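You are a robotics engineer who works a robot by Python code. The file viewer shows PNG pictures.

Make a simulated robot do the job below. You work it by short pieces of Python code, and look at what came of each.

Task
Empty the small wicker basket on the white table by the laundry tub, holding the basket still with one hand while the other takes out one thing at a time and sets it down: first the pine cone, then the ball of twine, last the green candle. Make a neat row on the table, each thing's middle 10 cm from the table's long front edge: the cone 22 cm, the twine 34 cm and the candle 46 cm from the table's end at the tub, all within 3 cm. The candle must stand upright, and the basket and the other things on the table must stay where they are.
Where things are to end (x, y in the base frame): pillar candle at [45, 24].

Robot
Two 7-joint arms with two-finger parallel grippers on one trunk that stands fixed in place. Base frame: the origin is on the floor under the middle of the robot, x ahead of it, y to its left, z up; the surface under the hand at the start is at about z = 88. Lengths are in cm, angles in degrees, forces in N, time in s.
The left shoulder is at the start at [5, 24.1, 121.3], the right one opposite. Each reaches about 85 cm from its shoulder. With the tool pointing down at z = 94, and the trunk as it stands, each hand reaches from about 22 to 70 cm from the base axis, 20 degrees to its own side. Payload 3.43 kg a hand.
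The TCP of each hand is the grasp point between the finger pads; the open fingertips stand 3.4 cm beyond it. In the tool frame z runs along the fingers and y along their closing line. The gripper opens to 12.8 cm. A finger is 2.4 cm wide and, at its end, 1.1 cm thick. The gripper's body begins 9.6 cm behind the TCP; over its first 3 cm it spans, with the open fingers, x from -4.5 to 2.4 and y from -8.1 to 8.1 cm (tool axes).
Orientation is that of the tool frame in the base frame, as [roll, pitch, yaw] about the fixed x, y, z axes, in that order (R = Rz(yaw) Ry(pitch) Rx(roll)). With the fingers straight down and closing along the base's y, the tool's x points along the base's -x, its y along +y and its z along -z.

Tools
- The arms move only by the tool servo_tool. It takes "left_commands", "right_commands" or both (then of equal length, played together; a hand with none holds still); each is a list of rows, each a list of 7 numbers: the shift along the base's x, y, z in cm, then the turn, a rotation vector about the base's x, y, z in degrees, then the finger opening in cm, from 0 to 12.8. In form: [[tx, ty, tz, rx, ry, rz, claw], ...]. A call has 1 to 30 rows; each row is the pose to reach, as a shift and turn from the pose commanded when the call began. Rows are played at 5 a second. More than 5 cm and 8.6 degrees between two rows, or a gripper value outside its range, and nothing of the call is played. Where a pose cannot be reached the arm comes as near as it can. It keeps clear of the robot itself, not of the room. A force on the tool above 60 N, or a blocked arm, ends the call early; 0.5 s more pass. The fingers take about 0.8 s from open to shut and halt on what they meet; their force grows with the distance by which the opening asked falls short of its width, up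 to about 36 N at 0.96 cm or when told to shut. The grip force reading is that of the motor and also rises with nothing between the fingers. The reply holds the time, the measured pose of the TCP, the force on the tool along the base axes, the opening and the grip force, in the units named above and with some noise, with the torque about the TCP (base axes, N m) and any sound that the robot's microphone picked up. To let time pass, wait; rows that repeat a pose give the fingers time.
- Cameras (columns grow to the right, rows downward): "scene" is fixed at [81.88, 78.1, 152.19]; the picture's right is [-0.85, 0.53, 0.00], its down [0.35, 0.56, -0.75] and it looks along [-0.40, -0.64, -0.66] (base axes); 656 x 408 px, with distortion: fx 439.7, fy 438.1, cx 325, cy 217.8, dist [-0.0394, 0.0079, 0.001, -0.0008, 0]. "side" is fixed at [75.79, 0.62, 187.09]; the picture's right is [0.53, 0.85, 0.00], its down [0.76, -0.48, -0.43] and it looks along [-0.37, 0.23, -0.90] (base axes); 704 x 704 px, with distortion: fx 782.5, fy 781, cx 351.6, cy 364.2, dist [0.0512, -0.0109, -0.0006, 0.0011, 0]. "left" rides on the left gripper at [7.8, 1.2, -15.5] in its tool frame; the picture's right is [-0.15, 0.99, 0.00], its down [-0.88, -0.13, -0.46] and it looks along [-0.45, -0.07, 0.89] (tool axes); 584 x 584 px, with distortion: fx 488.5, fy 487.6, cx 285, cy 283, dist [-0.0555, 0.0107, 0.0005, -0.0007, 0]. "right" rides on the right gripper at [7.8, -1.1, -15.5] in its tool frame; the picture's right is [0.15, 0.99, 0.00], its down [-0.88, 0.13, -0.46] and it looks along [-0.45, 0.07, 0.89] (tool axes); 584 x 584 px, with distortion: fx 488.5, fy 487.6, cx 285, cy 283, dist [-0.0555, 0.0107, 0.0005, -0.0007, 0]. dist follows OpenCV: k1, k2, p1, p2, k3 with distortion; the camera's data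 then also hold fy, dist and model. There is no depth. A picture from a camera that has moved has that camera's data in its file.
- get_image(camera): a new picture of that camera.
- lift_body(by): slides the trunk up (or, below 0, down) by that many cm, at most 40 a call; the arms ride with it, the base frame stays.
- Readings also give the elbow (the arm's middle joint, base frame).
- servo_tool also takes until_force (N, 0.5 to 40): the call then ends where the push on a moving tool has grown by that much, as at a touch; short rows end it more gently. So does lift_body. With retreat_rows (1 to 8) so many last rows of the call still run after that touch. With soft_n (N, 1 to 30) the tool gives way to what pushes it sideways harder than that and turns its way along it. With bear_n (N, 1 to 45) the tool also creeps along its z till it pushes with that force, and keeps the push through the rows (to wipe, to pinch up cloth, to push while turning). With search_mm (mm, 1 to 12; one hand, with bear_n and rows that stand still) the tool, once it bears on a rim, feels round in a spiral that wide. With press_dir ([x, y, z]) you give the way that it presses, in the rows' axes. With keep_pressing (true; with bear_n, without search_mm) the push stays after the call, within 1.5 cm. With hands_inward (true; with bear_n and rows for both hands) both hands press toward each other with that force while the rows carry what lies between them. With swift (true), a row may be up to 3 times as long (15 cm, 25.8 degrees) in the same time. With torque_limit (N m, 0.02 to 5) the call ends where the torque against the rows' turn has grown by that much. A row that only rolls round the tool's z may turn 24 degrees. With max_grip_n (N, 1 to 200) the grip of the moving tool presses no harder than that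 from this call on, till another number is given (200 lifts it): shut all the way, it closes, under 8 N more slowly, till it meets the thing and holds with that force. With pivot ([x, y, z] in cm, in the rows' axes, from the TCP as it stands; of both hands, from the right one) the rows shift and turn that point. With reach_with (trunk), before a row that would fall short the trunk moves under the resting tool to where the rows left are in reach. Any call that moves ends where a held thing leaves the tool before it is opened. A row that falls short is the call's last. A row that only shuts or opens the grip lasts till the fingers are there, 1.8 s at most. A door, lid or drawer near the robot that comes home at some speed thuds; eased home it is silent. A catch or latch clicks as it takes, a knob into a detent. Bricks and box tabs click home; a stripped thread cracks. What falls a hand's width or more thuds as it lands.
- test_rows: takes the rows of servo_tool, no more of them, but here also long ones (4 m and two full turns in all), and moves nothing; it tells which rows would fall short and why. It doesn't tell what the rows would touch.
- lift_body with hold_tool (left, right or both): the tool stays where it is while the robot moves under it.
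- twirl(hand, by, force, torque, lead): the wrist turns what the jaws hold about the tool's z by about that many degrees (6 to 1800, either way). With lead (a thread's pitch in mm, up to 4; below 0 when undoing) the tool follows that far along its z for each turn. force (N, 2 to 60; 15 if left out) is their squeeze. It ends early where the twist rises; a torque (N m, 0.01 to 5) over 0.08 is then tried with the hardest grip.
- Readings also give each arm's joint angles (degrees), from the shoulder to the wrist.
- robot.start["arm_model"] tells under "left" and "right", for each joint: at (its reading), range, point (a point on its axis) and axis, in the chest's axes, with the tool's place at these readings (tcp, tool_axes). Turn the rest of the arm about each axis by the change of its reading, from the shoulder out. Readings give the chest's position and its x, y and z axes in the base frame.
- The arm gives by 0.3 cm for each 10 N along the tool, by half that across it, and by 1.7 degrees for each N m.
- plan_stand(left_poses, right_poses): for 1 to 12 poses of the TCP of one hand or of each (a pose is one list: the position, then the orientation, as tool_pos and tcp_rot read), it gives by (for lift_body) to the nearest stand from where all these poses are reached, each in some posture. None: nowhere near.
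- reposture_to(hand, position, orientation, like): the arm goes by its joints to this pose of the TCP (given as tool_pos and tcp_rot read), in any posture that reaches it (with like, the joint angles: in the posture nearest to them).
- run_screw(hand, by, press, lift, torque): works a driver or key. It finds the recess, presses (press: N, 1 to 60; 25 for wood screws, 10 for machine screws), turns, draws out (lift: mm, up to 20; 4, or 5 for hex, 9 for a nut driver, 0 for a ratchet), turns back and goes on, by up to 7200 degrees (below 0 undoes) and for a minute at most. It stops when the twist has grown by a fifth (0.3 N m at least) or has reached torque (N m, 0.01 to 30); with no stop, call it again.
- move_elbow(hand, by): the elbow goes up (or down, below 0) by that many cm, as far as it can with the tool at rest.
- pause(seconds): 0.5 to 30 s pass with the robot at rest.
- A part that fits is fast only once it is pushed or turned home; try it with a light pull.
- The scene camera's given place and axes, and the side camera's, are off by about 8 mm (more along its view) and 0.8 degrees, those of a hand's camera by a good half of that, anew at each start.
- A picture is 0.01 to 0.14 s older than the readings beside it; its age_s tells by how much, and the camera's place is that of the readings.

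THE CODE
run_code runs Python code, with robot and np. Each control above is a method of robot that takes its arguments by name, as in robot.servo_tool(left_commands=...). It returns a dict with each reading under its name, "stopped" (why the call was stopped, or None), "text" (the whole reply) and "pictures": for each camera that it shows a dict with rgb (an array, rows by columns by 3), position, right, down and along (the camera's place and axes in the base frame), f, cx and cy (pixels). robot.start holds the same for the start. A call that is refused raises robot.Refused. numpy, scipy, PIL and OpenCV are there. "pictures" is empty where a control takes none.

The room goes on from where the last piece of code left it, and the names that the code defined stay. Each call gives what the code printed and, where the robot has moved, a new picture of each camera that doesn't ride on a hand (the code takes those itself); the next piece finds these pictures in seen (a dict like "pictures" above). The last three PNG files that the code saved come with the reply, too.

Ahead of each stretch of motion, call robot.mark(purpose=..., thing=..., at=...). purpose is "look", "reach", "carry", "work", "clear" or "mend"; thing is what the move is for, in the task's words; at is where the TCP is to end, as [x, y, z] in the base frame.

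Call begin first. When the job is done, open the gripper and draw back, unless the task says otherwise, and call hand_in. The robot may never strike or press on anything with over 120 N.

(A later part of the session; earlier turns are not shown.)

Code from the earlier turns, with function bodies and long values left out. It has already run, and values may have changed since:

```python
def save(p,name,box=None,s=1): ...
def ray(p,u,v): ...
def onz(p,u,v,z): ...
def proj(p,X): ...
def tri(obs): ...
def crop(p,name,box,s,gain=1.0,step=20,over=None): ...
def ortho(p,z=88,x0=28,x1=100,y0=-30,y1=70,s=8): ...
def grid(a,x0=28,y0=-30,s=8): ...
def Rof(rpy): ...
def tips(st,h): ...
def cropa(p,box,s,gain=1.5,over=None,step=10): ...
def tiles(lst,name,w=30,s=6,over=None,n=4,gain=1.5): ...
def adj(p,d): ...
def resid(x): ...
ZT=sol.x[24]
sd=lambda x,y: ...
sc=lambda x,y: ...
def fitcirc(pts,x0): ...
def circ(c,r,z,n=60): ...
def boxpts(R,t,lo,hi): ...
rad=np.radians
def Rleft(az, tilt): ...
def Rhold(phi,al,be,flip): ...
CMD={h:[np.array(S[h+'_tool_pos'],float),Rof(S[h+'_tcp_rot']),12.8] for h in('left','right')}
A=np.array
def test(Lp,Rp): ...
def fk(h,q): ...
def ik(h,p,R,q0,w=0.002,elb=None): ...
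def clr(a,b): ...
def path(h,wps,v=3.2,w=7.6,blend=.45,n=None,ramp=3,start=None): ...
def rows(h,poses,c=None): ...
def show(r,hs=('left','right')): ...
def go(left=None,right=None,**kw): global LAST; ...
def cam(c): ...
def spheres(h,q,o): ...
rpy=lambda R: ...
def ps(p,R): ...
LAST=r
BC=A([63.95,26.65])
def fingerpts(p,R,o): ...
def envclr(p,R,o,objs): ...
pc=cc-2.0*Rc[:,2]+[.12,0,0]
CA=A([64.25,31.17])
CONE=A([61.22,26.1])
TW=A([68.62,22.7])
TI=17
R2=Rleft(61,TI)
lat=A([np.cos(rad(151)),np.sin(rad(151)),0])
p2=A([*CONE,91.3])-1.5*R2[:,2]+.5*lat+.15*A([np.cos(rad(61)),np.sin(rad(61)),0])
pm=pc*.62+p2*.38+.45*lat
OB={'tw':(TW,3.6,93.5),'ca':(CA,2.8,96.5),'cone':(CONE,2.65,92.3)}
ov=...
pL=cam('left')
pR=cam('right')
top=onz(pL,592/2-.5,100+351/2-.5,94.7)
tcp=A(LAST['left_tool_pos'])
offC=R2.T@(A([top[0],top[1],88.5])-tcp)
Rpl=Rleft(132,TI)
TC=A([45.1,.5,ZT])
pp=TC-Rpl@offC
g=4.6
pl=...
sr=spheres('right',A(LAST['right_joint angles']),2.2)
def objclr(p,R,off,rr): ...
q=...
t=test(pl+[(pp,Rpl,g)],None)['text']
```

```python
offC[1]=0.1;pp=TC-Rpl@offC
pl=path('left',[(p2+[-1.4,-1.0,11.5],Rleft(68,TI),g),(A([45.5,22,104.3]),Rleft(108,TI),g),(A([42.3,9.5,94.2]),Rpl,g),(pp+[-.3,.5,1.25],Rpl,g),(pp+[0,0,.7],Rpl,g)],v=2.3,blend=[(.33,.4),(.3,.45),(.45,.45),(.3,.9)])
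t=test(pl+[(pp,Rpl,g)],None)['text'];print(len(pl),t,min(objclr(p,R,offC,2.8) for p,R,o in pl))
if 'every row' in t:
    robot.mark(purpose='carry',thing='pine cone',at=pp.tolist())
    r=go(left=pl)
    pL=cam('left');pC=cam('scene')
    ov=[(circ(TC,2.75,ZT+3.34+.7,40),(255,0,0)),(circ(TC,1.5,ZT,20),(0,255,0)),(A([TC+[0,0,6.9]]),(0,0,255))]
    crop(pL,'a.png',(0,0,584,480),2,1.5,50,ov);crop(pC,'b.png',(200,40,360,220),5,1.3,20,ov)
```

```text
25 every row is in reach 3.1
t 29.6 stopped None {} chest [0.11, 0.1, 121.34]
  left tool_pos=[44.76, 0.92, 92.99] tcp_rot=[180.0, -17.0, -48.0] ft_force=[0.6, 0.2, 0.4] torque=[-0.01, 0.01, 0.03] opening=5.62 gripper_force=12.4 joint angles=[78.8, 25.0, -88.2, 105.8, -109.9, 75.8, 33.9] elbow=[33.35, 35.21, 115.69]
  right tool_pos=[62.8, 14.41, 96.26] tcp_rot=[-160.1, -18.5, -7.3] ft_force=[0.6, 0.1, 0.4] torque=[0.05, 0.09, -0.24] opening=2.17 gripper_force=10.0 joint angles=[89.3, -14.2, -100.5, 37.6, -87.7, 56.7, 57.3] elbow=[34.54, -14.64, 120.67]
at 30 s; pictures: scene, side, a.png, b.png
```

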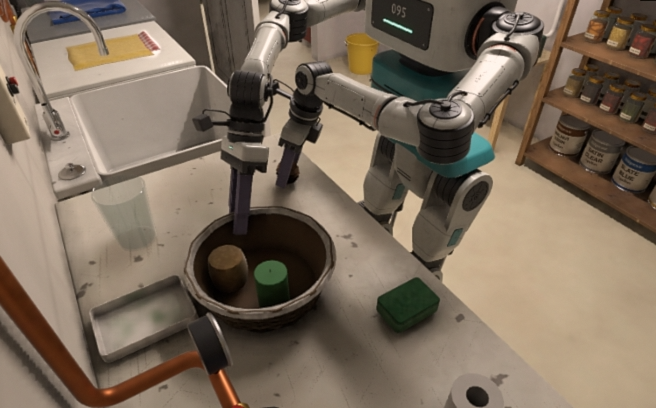

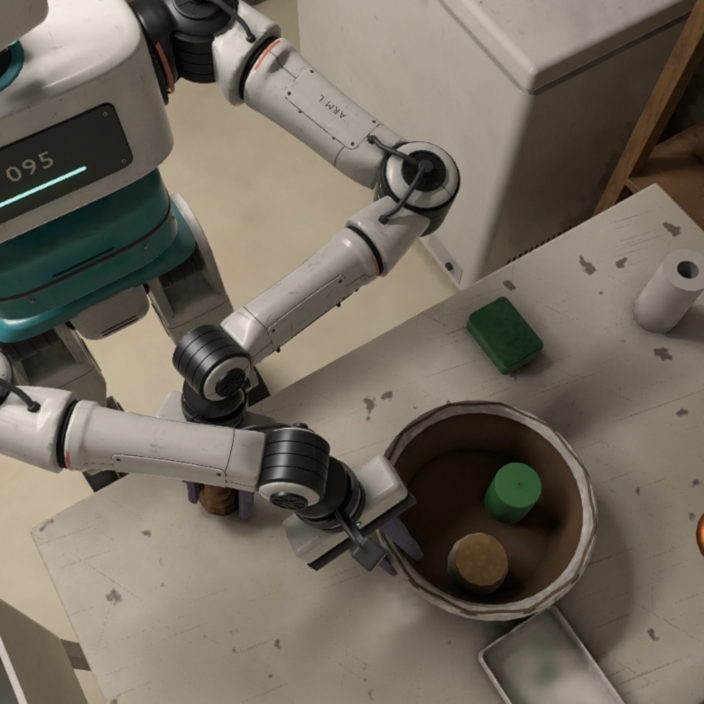

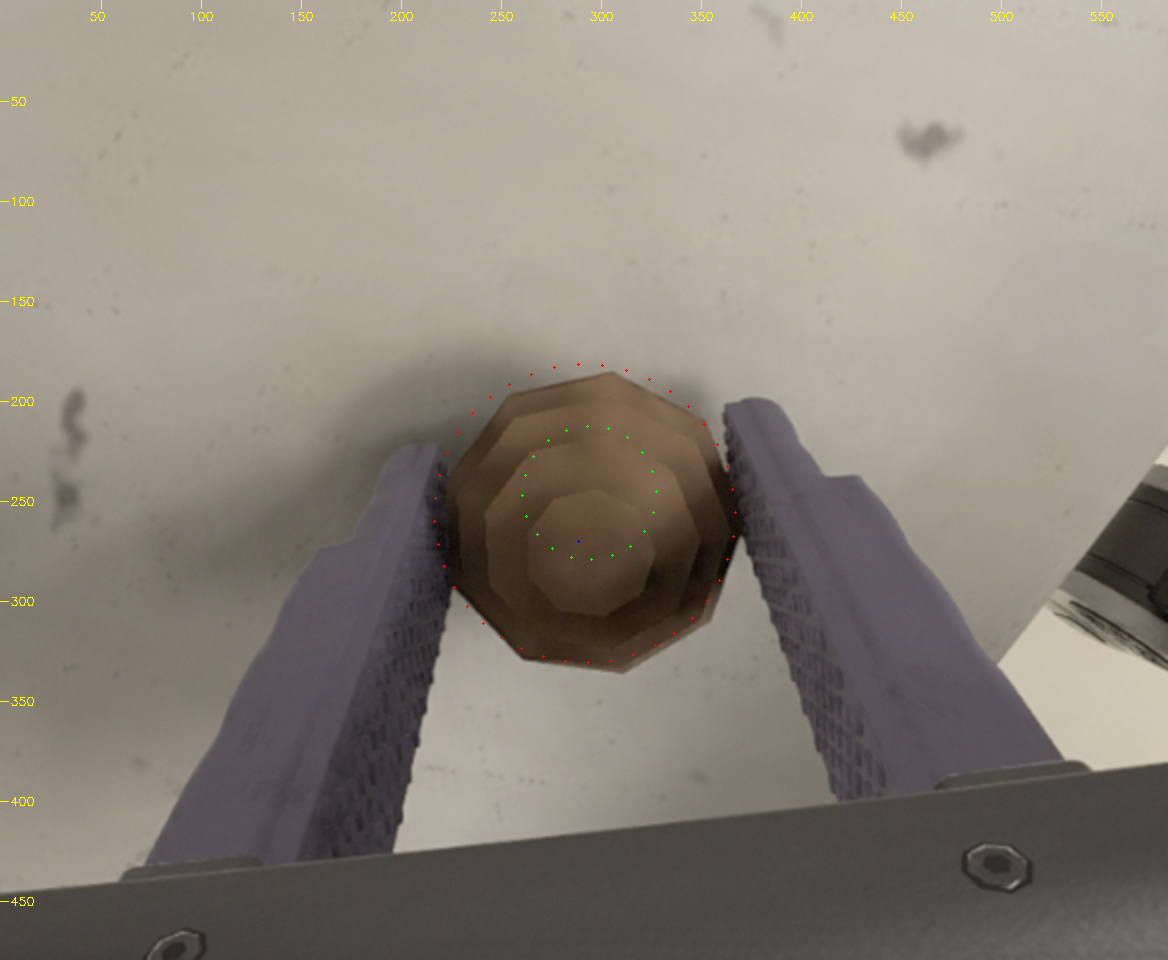

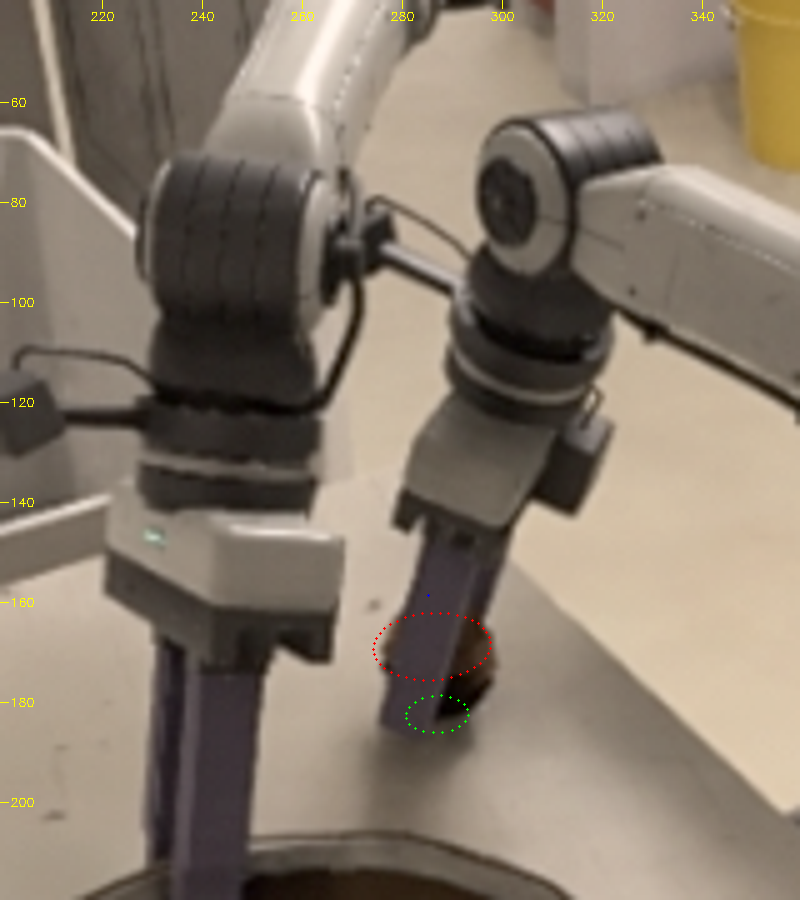

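```python
robot.mark(purpose='carry',thing='pine cone',at=pp.tolist())
r=go(left=[(pp+[0,0,z],Rpl,g) for z in(.4,.15,-.05,-.2,-.35,-.5,-.65)],until_force=2.5)
print(r['text'][:200])
pS=cam('side');pC=cam('scene');pR=cam('right')
ov=[(circ(BC,11.4,96.1,120),(255,0,0)),(circ(TW,2.97,95.23,40),(0,255,255)),(circ(CA,2.78,96.5,40),(255,255,0))]
crop(pS,'a.png',(360,385,620,645),4,1.6,20,ov)
```

```text
t 30.9 stopped stopped in row 4 (left hand): the force on the tool changed by as much as was asked; the commanded pose now lies on the row's line, as far along as the tool got {} chest [0.1, 0.1, 121.34]
  left tool_pos=[44.89, 1.07, 92.2] tcp_rot=[179.9, -17.0, -48.0] ft_force=[0.2, -1.0, 0.1] torque=[0.01, 0.0, 0.03] opening=5.62 gripper_force=12.3 joint angles=[78.2, 24.9, -88.6, 105.5, -110.5, 75.2, 33.8] elbow=[33.3, 35.44, 115.71]
  right tool_pos=[62.82, 14.4, 96.26] tcp_rot=[-160.2, -18.5, -7.4] ft_force=[0.7, 1.0, -0.4] torque=[-0.07, 0.0, -0.26] opening=2.16 gripper_force=9.1 joint angles=[89.2, -14.4, -100.4, 37.1, -87.5, 56.9, 57.2] elbow=[34.19, -14.41, 120.57]
t: 30.9
left_tool_pos: [44.89, 1.07, 92.2]
left_tcp_rot: [179.9, -17.0, -48.0]
left_ft_force: [0.2, -1.0, 0.1]
left_torque: [0.01, 0.0, 0.03]
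left_opening: 5.62
left_gripper_force: 12.3
left_joint ang
at 31 s; pictures: scene, side, a.png
```

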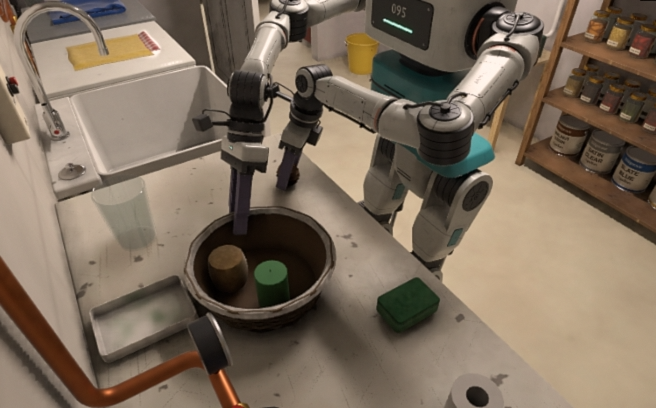

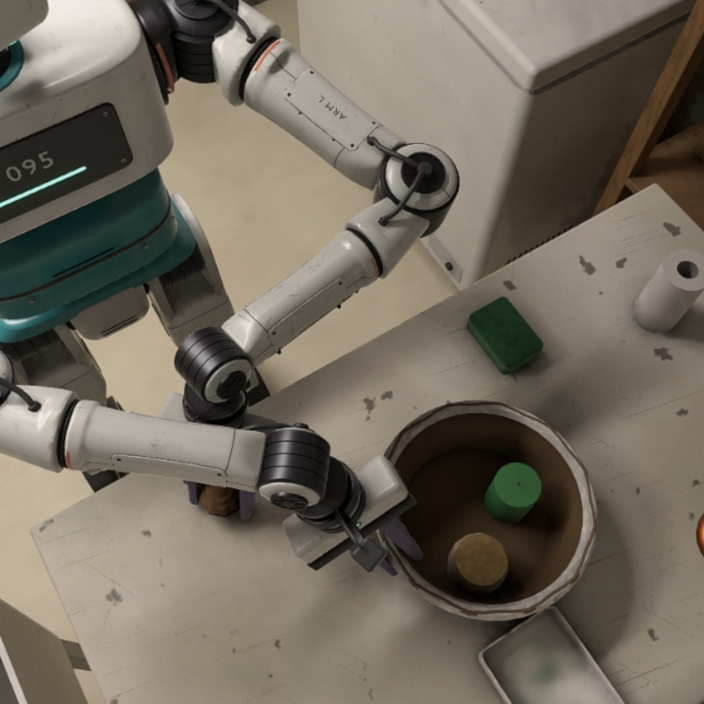

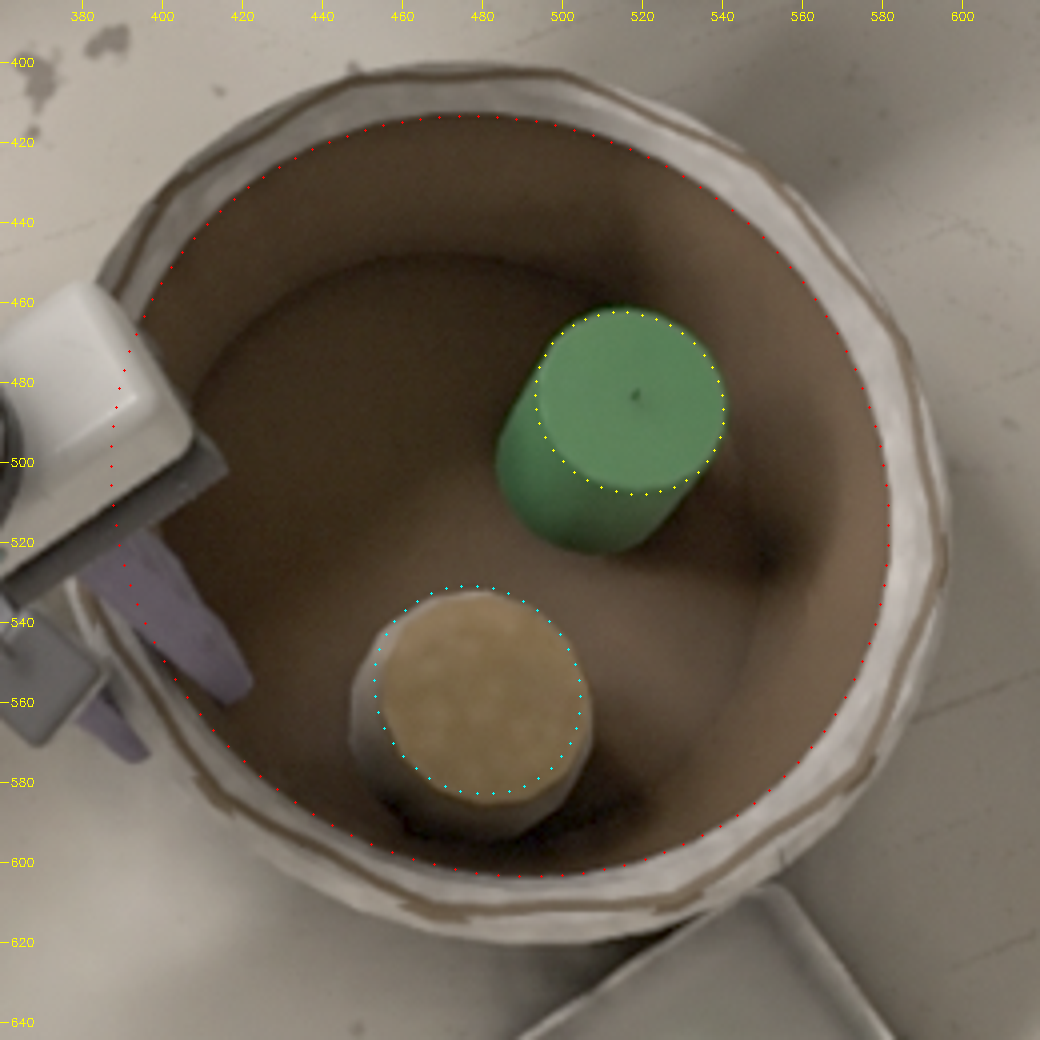

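```python
TW=A([68.72,22.72]);CA=A([64.1,31.25]);BC=A([63.85,26.65])
OB={'tw':(TW,3.55,95.2),'ca':(CA,2.8,96.5)}
sr=spheres('right',A(LAST['right_joint angles']),2.2);q=A(LAST['left_joint angles'])
for az in(132,138,144):
  for ti in(18,23,28):
    R=Rleft(az,ti);p=A([*TW,91.9])-1.8*R[:,2];q2,e=ik('left',p,R,q);sl=spheres('left',q2,8.3)
    q3,e=ik('left',p+[-1.5,2,6],R,q2);s3=spheres('left',q3,8.3)
    print(az,ti,envclr(p,R,8.3,OB),q2[3].round(),[float(clr(sl[sl[:,4]==k],sr)[0]) for k in(1,2,3,4)],clr(s3,sr),test([(pp+[-4,5,2],Rpl,8.3),(A([45,20,103.]),Rpl,8.3),(p-11*R[:,2],R,8.3),(p-5*R[:,2],R,8.3),(p,R,8.3),(p+[-.5,.5,5],R,7),(p+[-1,1,11],R,7)],None)['text'][:120])
```

```text
132 18 {'wall': 0.35, 'tw': 0.6, 'ca': 3.95} 39.0 [6.7, 3.0, 7.2, 1.3] (np.float64(3.5), 'finger', 'finger') every row is in reach
132 23 {'wall': 0.31, 'tw': 0.6, 'ca': 3.39} 46.0 [7.3, 3.6, 6.9, 1.5] (np.float64(3.5), 'finger', 'finger') every row is in reach
132 28 {'wall': 0.27, 'tw': 0.6, 'ca': 2.8} 52.0 [8.0, 4.3, 6.8, 1.6] (np.float64(3.4), 'finger', 'finger') every row is in reach
138 18 {'wall': 0.65, 'tw': 0.6, 'ca': 3.47} 43.0 [6.2, 2.4, 7.4, 1.1] (np.float64(3.3), 'finger', 'finger') every row is in reach
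138 23 {'wall': 0.61, 'tw': 0.6, 'ca': 2.91} 50.0 [6.6, 2.9, 6.9, 1.1] (np.float64(3.3), 'finger', 'finger') every row is in reach
138 28 {'wall': 0.59, 'tw': 0.6, 'ca': 2.33} 56.0 [7.2, 3.5, 6.7, 1.2] (np.float64(3.3), 'finger', 'finger') every row is in reach
144 18 {'wall': 0.66, 'tw': 0.6, 'ca': 3.04} 46.0 [5.6, 1.9, 7.7, 0.9] (np.float64(3.0), 'body', 'body') every row is in reach
144 23 {'wall': 0.62, 'tw': 0.6, 'ca': 2.49} 54.0 [5.9, 2.3, 7.0, 1.0] (np.float64(3.2), 'finger', 'finger') every row is in reach
144 28 {'wall': 0.6, 'tw': 0.6, 'ca': 1.9} 60.0 [6.4, 2.8, 6.5, 1.0] (np.float64(3.2), 'finger', 'finger') every row is in reach
at 31 s; pictures: scene, side
```

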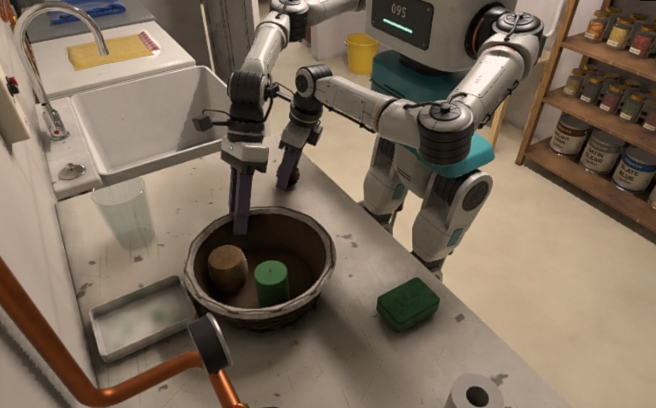

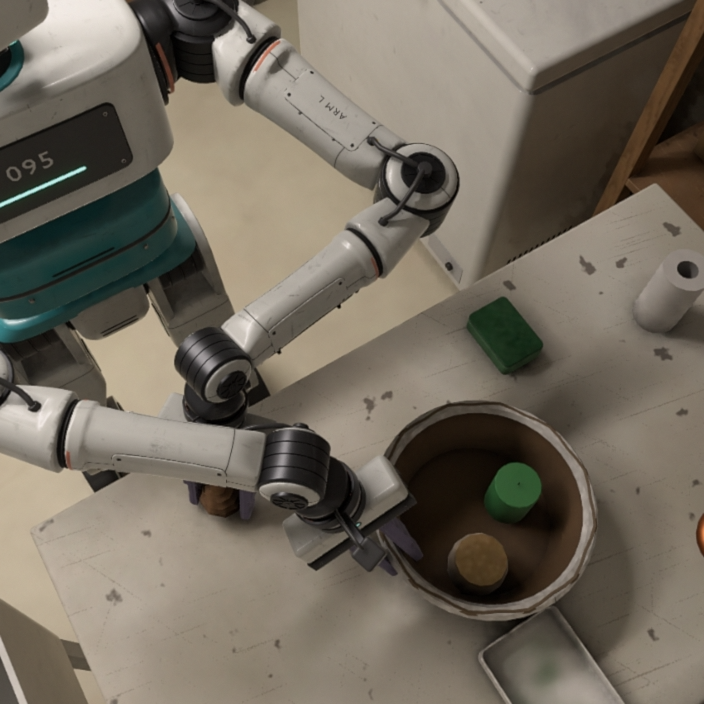

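```python
TT=23;Rt=Rleft(139,TT);pt=A([*TW,91.9])-1.8*Rt[:,2]
c0=CMD['left'][0].copy();CMD['left'][1]=Rpl
w1=c0+[-3.6,4.1,2.0];w2=A([41.5,10,96.8])
pa=path('left',[(w1,Rpl,8.3),(w2,Rleft(132,19),8.3)],v=2.2,ramp=2,start=(c0,Rpl,8.3),blend=[(.15,.45)])
pre=pt-7.5*Rt[:,2]
pb=path('left',[(A([44,23,104.]),Rleft(134,21),8.3),(A([60,28,104.]),Rt,8.3),(pre,Rt,8.3)],v=3.0,start=pa[-1],ramp=2.5)
for p,R,o in pa+pb:
    q,e=ik('left',p,R,q);print(p,envclr(p,R,o,{**OB,'cone':(TC[:2],2.8,94.2)}),clr(spheres('left',q,o),sr))
t=test(pa+pb,None)['text'];print(len(pa),len(pb),t)
ok=min(min(envclr(p,R,o,OB).values()) for p,R,o in pb)>1.5
if 'every row' in t and ok:
    robot.mark(purpose='clear',thing='pine cone',at=w2.tolist())
    r=go(left=[(c0,Rpl,8.3)])
    pL0=cam('left')
    if r['left_opening']>7.8:
        r=go(left=pa)
        robot.mark(purpose='reach',thing='ball of twine',at=pt.tolist())
        r=go(left=pb)
    pL=cam('left')
    ov=[(circ(BC,11.4,96.1,120),(255,0,0)),(circ(TW,2.97,95.23,40),(0,255,255)),(circ(TW,3.55,91.9,40),(0,255,0)),(circ(CA,2.78,96.5,40),(255,255,0))]
    crop(pL0,'b.png',(0,0,584,480),1,1.5,50);crop(pL,'a.png',(0,0,584,480),2,1.6,50,ov)
```

```text
[44.6   1.4  92.36] {'wall': 12.45, 'tw': 22.84, 'ca': 26.66, 'cone': 1.12} (np.float64(2.6), 'cam', 'forearm')
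[43.73  2.39 92.84] {'wall': 12.29, 'tw': 22.84, 'ca': 26.41, 'cone': 1.11} (np.float64(2.3), 'cam', 'forearm')
[42.58  3.7  93.48] {'wall': 12.14, 'tw': 22.94, 'ca': 26.13, 'cone': 1.53} (np.float64(2.3), 'cam', 'forearm')
[41.56  5.08 94.17] {'wall': 11.95, 'tw': 23.0, 'ca': 25.79, 'cone': 2.39} (np.float64(2.7), 'cam', 'forearm')
[41.37  6.72 95.03] {'wall': 11.0, 'tw': 22.32, 'ca': 24.76, 'cone': 2.86} (np.float64(3.0), 'cam', 'forearm')
[41.43  8.36 95.92] {'wall': 9.87, 'tw': 21.53, 'ca': 23.58, 'cone': 3.5} (np.float64(3.6), 'cam', 'forearm')
[41.48  9.59 96.58] {'wall': 9.09, 'tw': 21.01, 'ca': 22.7, 'cone': 4.18} (np.float64(4.2), 'cam', 'forearm')
[41.5 10.  96.8] {'wall': 8.86, 'tw': 20.86, 'ca': 22.41, 'cone': 4.44} (np.float64(4.4), 'cam', 'forearm')
[41.6  10.51 97.08] {'wall': 8.52, 'tw': 20.61, 'ca': 22.01, 'cone': 4.73} (np.float64(4.6), 'cam', 'forearm')
[41.89 12.04 97.93] {'wall': 7.61, 'tw': 19.77, 'ca': 20.83, 'cone': 5.73} (np.float64(5.3), 'cam', 'forearm')
[42.38 14.59 99.34] {'wall': 5.86, 'tw': 18.52, 'ca': 19.0, 'cone': 7.86} (np.float64(6.5), 'cam', 'wrist')
[ 42.87  17.15 100.76] {'wall': 4.55, 'tw': 17.65, 'ca': 17.27, 'cone': 10.32} (np.float64(7.5), 'cam', 'wrist')
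[ 43.72  19.65 102.08] {'wall': 3.8, 'tw': 16.83, 'ca': 15.34, 'cone': 12.8} (np.float64(8.7), 'cam', 'wrist')
[ 45.32  21.9  103.11] {'wall': 3.4, 'tw': 15.64, 'ca': 13.13, 'cone': 14.96} (np.float64(9.7), 'cam', 'wrist')
[ 47.59  23.67 103.73] {'wall': 3.31, 'tw': 14.01, 'ca': 10.69, 'cone': 16.66} (np.float64(10.4), 'cam', 'wrist')
[ 50.25  24.92 103.98] {'wall': 3.82, 'tw': 12.1, 'ca': 8.24, 'cone': 18.08} (np.float64(9.7), 'finger', 'body')
[ 53.06  25.83 104.  ] {'wall': 3.88, 'tw': 10.21, 'ca': 6.05, 'cone': 19.45} (np.float64(7.8), 'finger', 'body')
[ 55.91  26.6  103.91] {'wall': 3.51, 'tw': 8.63, 'ca': 4.28, 'cone': 20.99} (np.float64(6.4), 'finger', 'body')
[ 58.81  27.1  103.61] {'wall': 4.49, 'tw': 7.23, 'ca': 3.51, 'cone': 22.53} (np.float64(5.5), 'finger', 'body')
[ 61.67  27.03 102.89] {'wall': 5.84, 'tw': 5.76, 'ca': 2.8, 'cone': 23.74} (np.float64(5.0), 'finger', 'body')
[ 64.1   26.01 101.57] {'wall': 5.82, 'tw': 3.85, 'ca': 1.71, 'cone': 24.06} (np.float64(4.2), 'finger', 'finger')
[ 65.51  25.33 100.74] {'wall': 4.94, 'tw': 2.76, 'ca': 2.47, 'cone': 24.28} (np.float64(3.3), 'finger', 'finger')
[ 65.98  25.1  100.46] {'wall': 4.45, 'tw': 2.44, 'ca': 2.84, 'cone': 24.38} (np.float64(3.1), 'finger', 'finger')
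8 15 every row is in reach
t 31.7 stopped None {} chest [0.1, 0.1, 121.34]
  left tool_pos=[44.89, 1.07, 92.2] tcp_rot=[179.9, -17.0, -48.0] ft_force=[0.5, -0.7, 0.3] torque=[0.02, 0.0, 0.02] opening=8.33 gripper_force=0.0 joint angles=[78.2, 24.9, -88.6, 105.5, -110.5, 75.2, 33.8] elbow=[33.3, 35.44, 115.71]
  right tool_pos=[62.82, 14.4, 96.26] tcp_rot=[-160.2, -18.5, -7.4] ft_force=[-0.2, -0.1, 0.1] torque=[-0.03, 0.06, -0.21] opening=2.16 gripper_force=10.7 joint angles=[89.2, -14.4, -100.4, 37.1, -87.5, 56.9, 57.2] elbow=[34.19, -14.41, 120.57]
t 33.6 stopped None {} chest [0.1, 0.1, 121.34]
  left tool_pos=[41.35, 9.9, 96.86] tcp_rot=[-179.8, -19.0, -48.0] ft_force=[-0.5, 0.4, 0.3] torque=[0.0, 0.0, 0.0] opening=8.33 gripper_force=0.0 joint angles=[80.6, 44.7, -84.0, 123.6, -105.8, 77.0, 31.4] elbow=[27.9, 44.57, 117.74]
  right tool_pos=[62.83, 14.4, 96.26] tcp_rot=[-160.2, -18.4, -7.5] ft_force=[0.8, 0.2, 0.9] torque=[0.01, 0.05, -0.28] opening=2.13 gripper_force=9.7 joint angles=[89.2, -14.4, -100.3, 37.0, -87.5, 56.9, 57.1] elbow=[34.26, -14.58, 120.42]
t 37.1 stopped None {} chest [0.11, 0.1, 121.33]
  left tool_pos=[65.83, 25.2, 100.45] tcp_rot=[179.8, -22.8, -41.0] ft_force=[0.4, -0.4, 0.6] torque=[0.02, 0.02, 0.03] opening=8.33 gripper_force=0.0 joint angles=[84.3, 37.1, -77.0, 61.7, -91.6, 74.5, -17.8] elbow=[30.9, 41.04, 118.96]
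  right tool_pos=[62.83, 14.39, 96.26] tcp_rot=[-160.2, -18.4, -7.5] ft_force=[1.0, 0.3, -0.2] torque=[0.02, 0.1, -0.26] opening=2.13 gripper_force=10.0 joint angles=[89.2, -14.4, -100.3, 37.0, -87.5, 56.9, 57.1] elbow=[34.26, -14.58, 120.42]
at 37 s; pictures: scene, side, b.png, a.png
```

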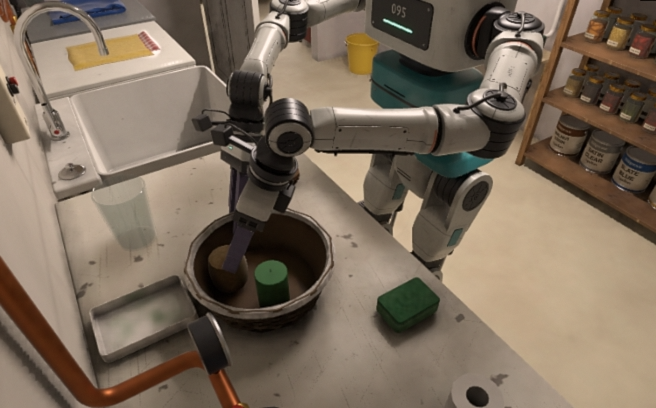

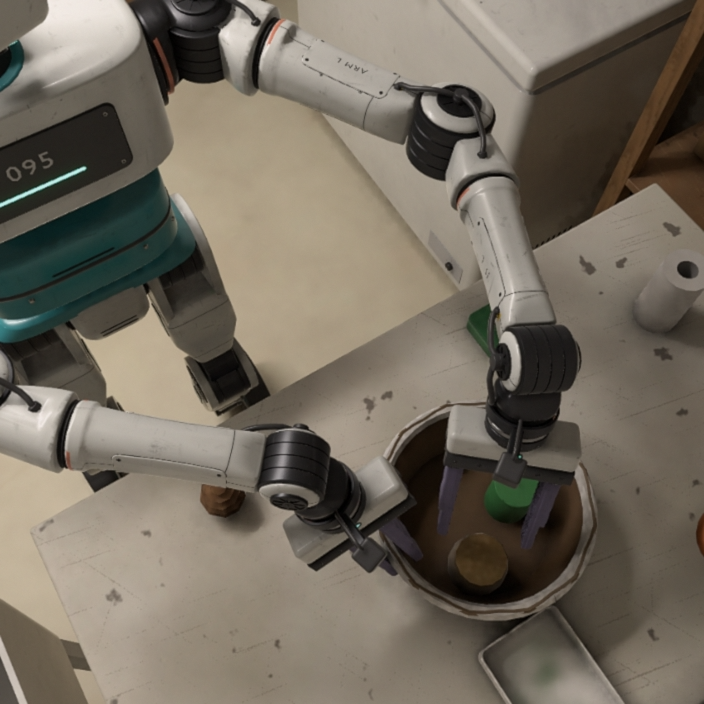

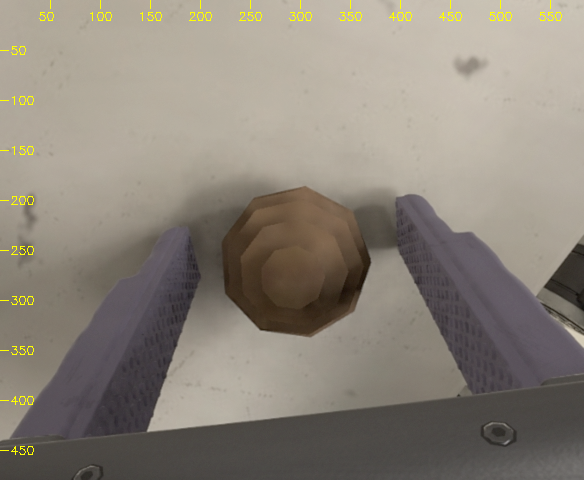

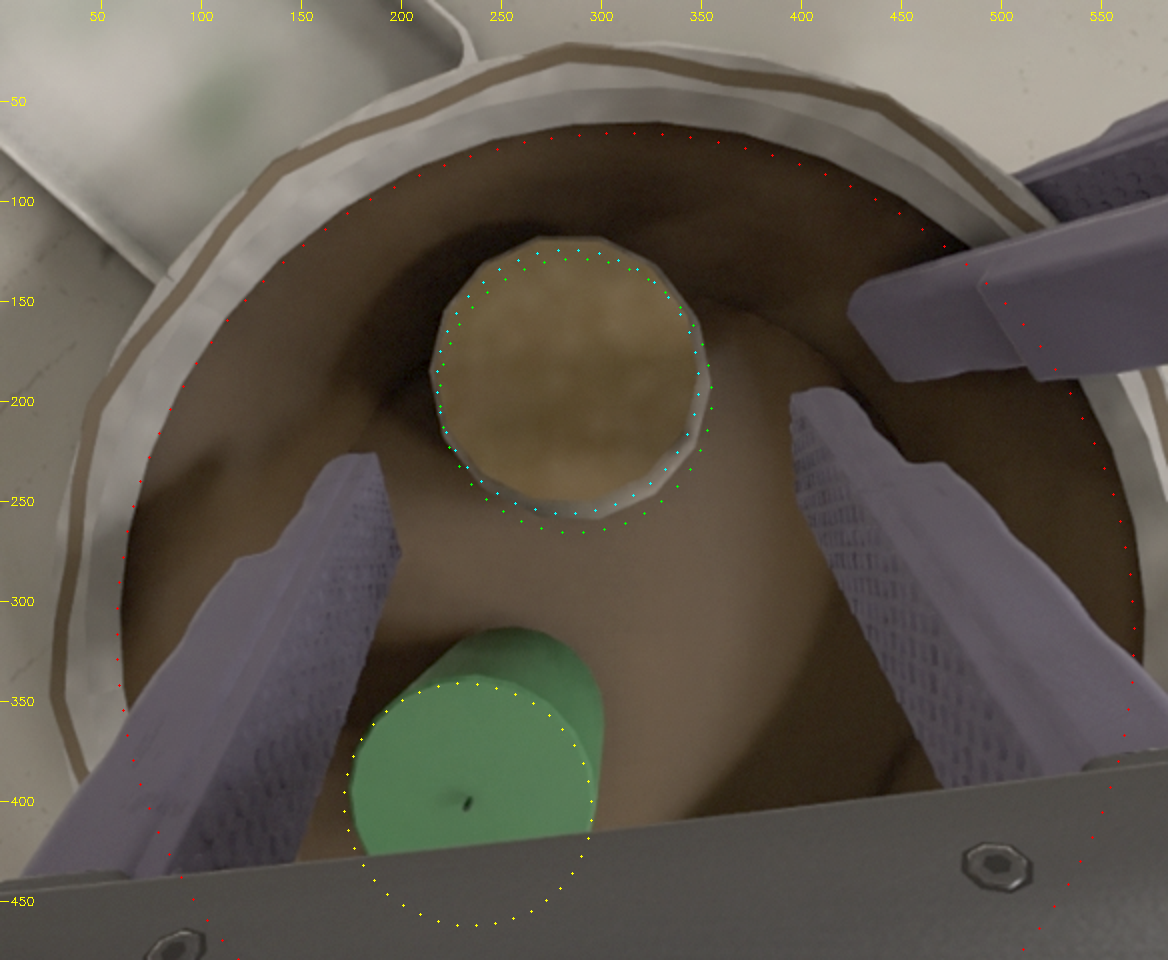

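```python
TWn=onz(pL,568/2-.5,370/2-.5,95.23)[:2];CAn=onz(pL,469/2-.5,798/2-.5,96.5)[:2];print(TWn,CAn,'cone',onz(pL0,293,277,ZT+6.2))
TW=TWn;pt=A([*TW,91.9])-1.75*Rt[:,2]+.15*A([np.cos(rad(139)),np.sin(rad(139)),0])
pl=path('left',[(pt,Rt,8.3)],v=1.5,ramp=2)
t=test(pl,None)['text'];print(len(pl),t)
if 'every row' in t:
    robot.mark(purpose='reach',thing='ball of twine',at=pt.tolist())
    r=go(left=pl)
    pL=cam('left');pR=cam('right')
    ov=[(circ(TW,2.97,95.23,40),(0,255,255)),(circ(TW,3.55,91.9,40),(0,255,0))]
    crop(pL,'a.png',(0,0,584,480),2,1.6,50,ov);crop(pR,'b.png',(0,0,330,330),2,1.8,50,ov)
```

```text
[68.89 22.49] [64.2  31.07] cone [44.9   0.66 94.13]
8 every row is in reach
t 39.0 stopped None {} chest [0.11, 0.1, 121.33]
  left tool_pos=[68.06, 22.94, 93.41] tcp_rot=[179.8, -22.8, -41.0] ft_force=[-0.3, -0.5, 0.0] torque=[0.03, -0.03, 0.03] opening=8.33 gripper_force=0.1 joint angles=[78.7, 29.3, -78.1, 50.7, -93.1, 67.3, -22.3] elbow=[32.57, 37.5, 116.1]
  right tool_pos=[62.84, 14.39, 96.26] tcp_rot=[-160.2, -18.4, -7.5] ft_force=[0.8, 0.3, 1.4] torque=[0.02, 0.11, -0.22] opening=2.13 gripper_force=10.4 joint angles=[89.2, -14.4, -100.3, 37.0, -87.5, 56.9, 57.1] elbow=[34.26, -14.58, 120.42]
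at 39 s; pictures: scene, side, a.png, b.png
```

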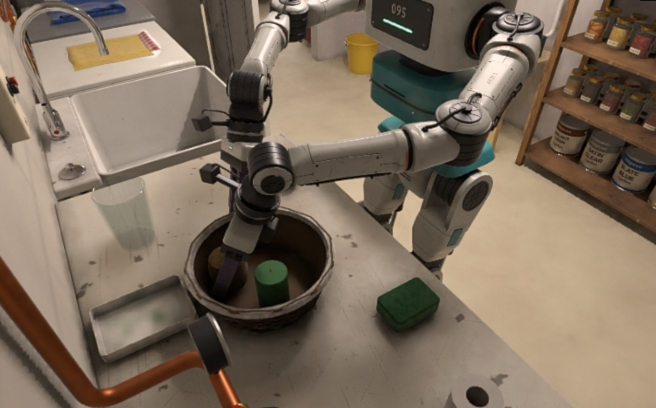

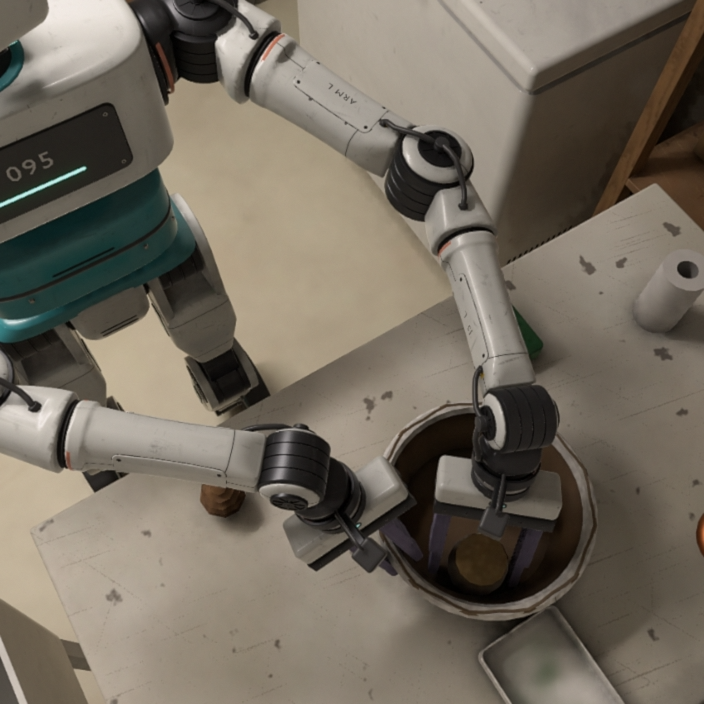

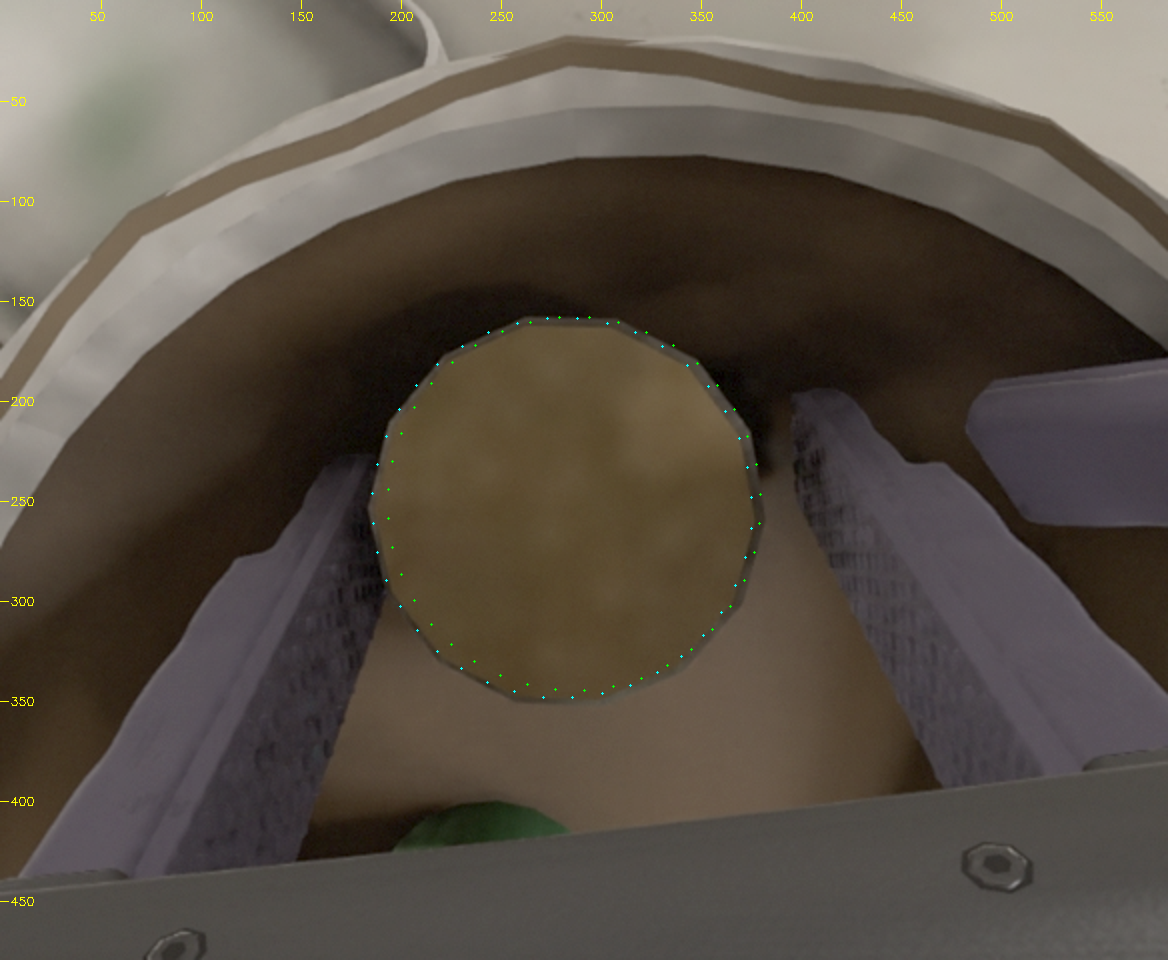

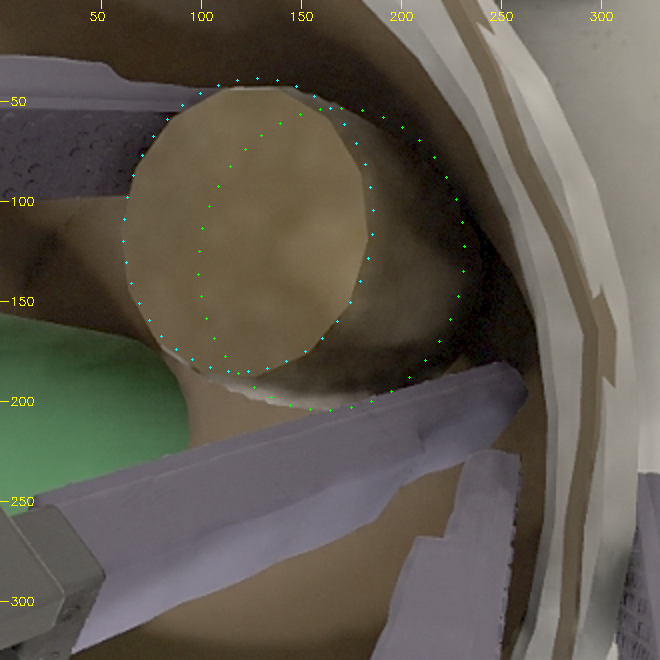

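```python
g=6.0
r=go(left=[(pt,Rt,g)],max_grip_n=14)
pL=cam('left');crop(pL,'a.png',(0,0,584,480),2,1.6,50,ov)
tcp=A(r['left_tool_pos']);offT=Rt.T@(A([*TW,88.55])-tcp);print(offT);offT[1]=0
Rtp=Rleft(145,TT);TTW=A([45.1,12.5,ZT]);ptp=TTW-Rtp@offT;print(ptp)
pl=path('left',[(pt+[-1.2,2.2,11.8],Rt,g),(A([49,26,105.2]),Rleft(142,TT),g),(ptp+[-.8,1.6,7],Rtp,g),(ptp+[0,0,.7],Rtp,g)],v=2.5,blend=[(.33,.4),(.4,.45),(.45,.6)])
q=A(r['left_joint angles'])
for p,R,o in pl:
    q,e=ik('left',p,R,q);b=p+R@offT
    print(p,objclr(p,R,offT,3.6),'candle',round(np.linalg.norm(b[:2]-CA)-6.4,1),round(b[2]-97,1),envclr(p,R,7.1,{'ca':OB['ca'],'cone':(TC[:2],2.8,94.2)}),clr(spheres('left',q,7.1),sr),clr(A([[*(b+[0,0,3.3]),4.5,2]]),sr)[0])
t=test(pl+[(ptp,Rtp,g)],None)['text'];print(len(pl),t)
```

```text
t 40.9 stopped None {} chest [0.11, 0.1, 121.33]
  left tool_pos=[68.2, 22.93, 93.51] tcp_rot=[179.7, -22.8, -40.9] ft_force=[-0.4, -0.6, 0.1] torque=[0.0, 0.02, 0.01] opening=6.29 gripper_force=10.7 joint angles=[78.8, 29.3, -78.1, 50.5, -92.9, 67.4, -22.4] elbow=[32.63, 37.62, 116.37]
  right tool_pos=[62.84, 14.39, 96.26] tcp_rot=[-160.2, -18.4, -7.4] ft_force=[1.5, 0.0, 0.9] torque=[0.03, 0.1, -0.21] opening=2.13 gripper_force=10.0 joint angles=[89.2, -14.4, -100.3, 37.0, -87.5, 56.9, 57.1] elbow=[34.26, -14.58, 120.42]
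[-1.19 -0.12  4.88]
[44.43 12.97 92.89]
[68.22 23.11 93.91] 1.3 candle 3.5 -8.1 {'wall': 1.01, 'ca': 2.99, 'cone': 24.28} (np.float64(1.6), 'finger', 'finger') 2.6
[68.1  23.33 95.1 ] 1.5 candle 3.2 -6.9 {'wall': 1.48, 'ca': 3.24, 'cone': 24.38} (np.float64(2.0), 'finger', 'finger') 2.5
[67.9  23.7  97.09] 1.9 candle 2.8 -4.9 {'wall': 2.27, 'ca': 3.66, 'cone': 24.64} (np.float64(2.3), 'finger', 'finger') 2.6
[67.66 24.14 99.47] 2.3 candle 2.3 -2.5 {'wall': 3.01, 'ca': 4.16, 'cone': 25.17} (np.float64(3.1), 'body', 'body') 3.5
[ 67.39  24.59 101.85] 2.8 candle 1.8 -0.1 {'wall': 4.27, 'ca': 4.65, 'cone': 25.75} (np.float64(4.1), 'finger', 'finger') 4.4
[ 66.13  25.01 103.84] 4.5 candle 0.9 1.9 {'wall': 6.5, 'ca': 4.82, 'cone': 25.61} (np.float64(4.1), 'finger', 'body') 4.9
[ 63.94  25.28 104.84] 6.4 candle 0.1 2.9 {'wall': 7.54, 'ca': 4.89, 'cone': 24.73} (np.float64(3.5), 'finger', 'body') 4.7
[ 61.54  25.46 105.21] 6.3 candle 0.2 3.3 {'wall': 6.94, 'ca': 5.11, 'cone': 23.65} (np.float64(3.2), 'finger', 'body') 3.8
[ 59.11  25.57 105.26] 4.7 candle 1.2 3.3 {'wall': 5.94, 'ca': 5.19, 'cone': 22.56} (np.float64(3.6), 'finger', 'body') 3.4
[ 56.68  25.67 105.25] 3.5 candle 2.7 3.3 {'wall': 5.04, 'ca': 5.63, 'cone': 21.54} (np.float64(4.7), 'finger', 'body') 3.6
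[ 54.24  25.67 105.18] 3.3 candle 4.7 3.2 {'wall': 4.73, 'ca': 6.65, 'cone': 20.6} (np.float64(6.2), 'finger', 'body') 4.2
[ 51.85  25.26 104.94] 3.1 candle 6.9 3.0 {'wall': 4.98, 'ca': 8.04, 'cone': 19.47} (np.float64(7.8), 'finger', 'body') 4.9
[ 49.66  24.33 104.46] 2.6 candle 9.3 2.5 {'wall': 4.04, 'ca': 9.63, 'cone': 18.01} (np.float64(9.2), 'finger', 'body') 5.7
[ 47.88  22.85 103.75] 1.9 candle 11.5 1.8 {'wall': 3.41, 'ca': 11.3, 'cone': 16.16} (np.float64(9.6), 'finger', 'body') 6.4
[ 46.64  20.96 102.86] 1.3 candle 13.6 0.9 {'wall': 3.03, 'ca': 12.89, 'cone': 14.0} (np.float64(8.7), 'cam', 'wrist') 6.6
[ 45.69  18.93 101.89] 2.4 candle 15.5 -0.1 {'wall': 3.03, 'ca': 14.52, 'cone': 11.75} (np.float64(7.5), 'cam', 'wrist') 6.4
[ 44.85  16.98 100.7 ] 4.1 candle 17.3 -1.3 {'wall': 3.48, 'ca': 16.18, 'cone': 9.53} (np.float64(6.5), 'cam', 'wrist') 6.6
[44.24 15.23 99.13] 5.5 candle 18.9 -2.8 {'wall': 4.39, 'ca': 17.7, 'cone': 7.45} (np.float64(5.8), 'cam', 'wrist') 7.4
[44.04 13.94 97.09] 6.3 candle 19.9 -4.9 {'wall': 5.41, 'ca': 18.53, 'cone': 5.92} (np.float64(5.5), 'cam', 'wrist') 8.6
[44.24 13.36 95.16] 6.5 candle 20.2 -6.8 {'wall': 5.4, 'ca': 18.72, 'cone': 5.32} (np.float64(5.5), 'cam', 'wrist') 9.8
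[44.38 13.07 93.98] 6.6 candle 20.3 -8.0 {'wall': 5.58, 'ca': 18.8, 'cone': 4.99} (np.float64(5.6), 'cam', 'wrist') 10.5
[44.43 12.97 93.59] 6.6 candle 20.3 -8.4 {'wall': 5.66, 'ca': 18.83, 'cone': 4.89} (np.float64(5.7), 'cam', 'wrist') 10.8
22 every row is in reach
at 41 s; pictures: scene, side, a.png
```

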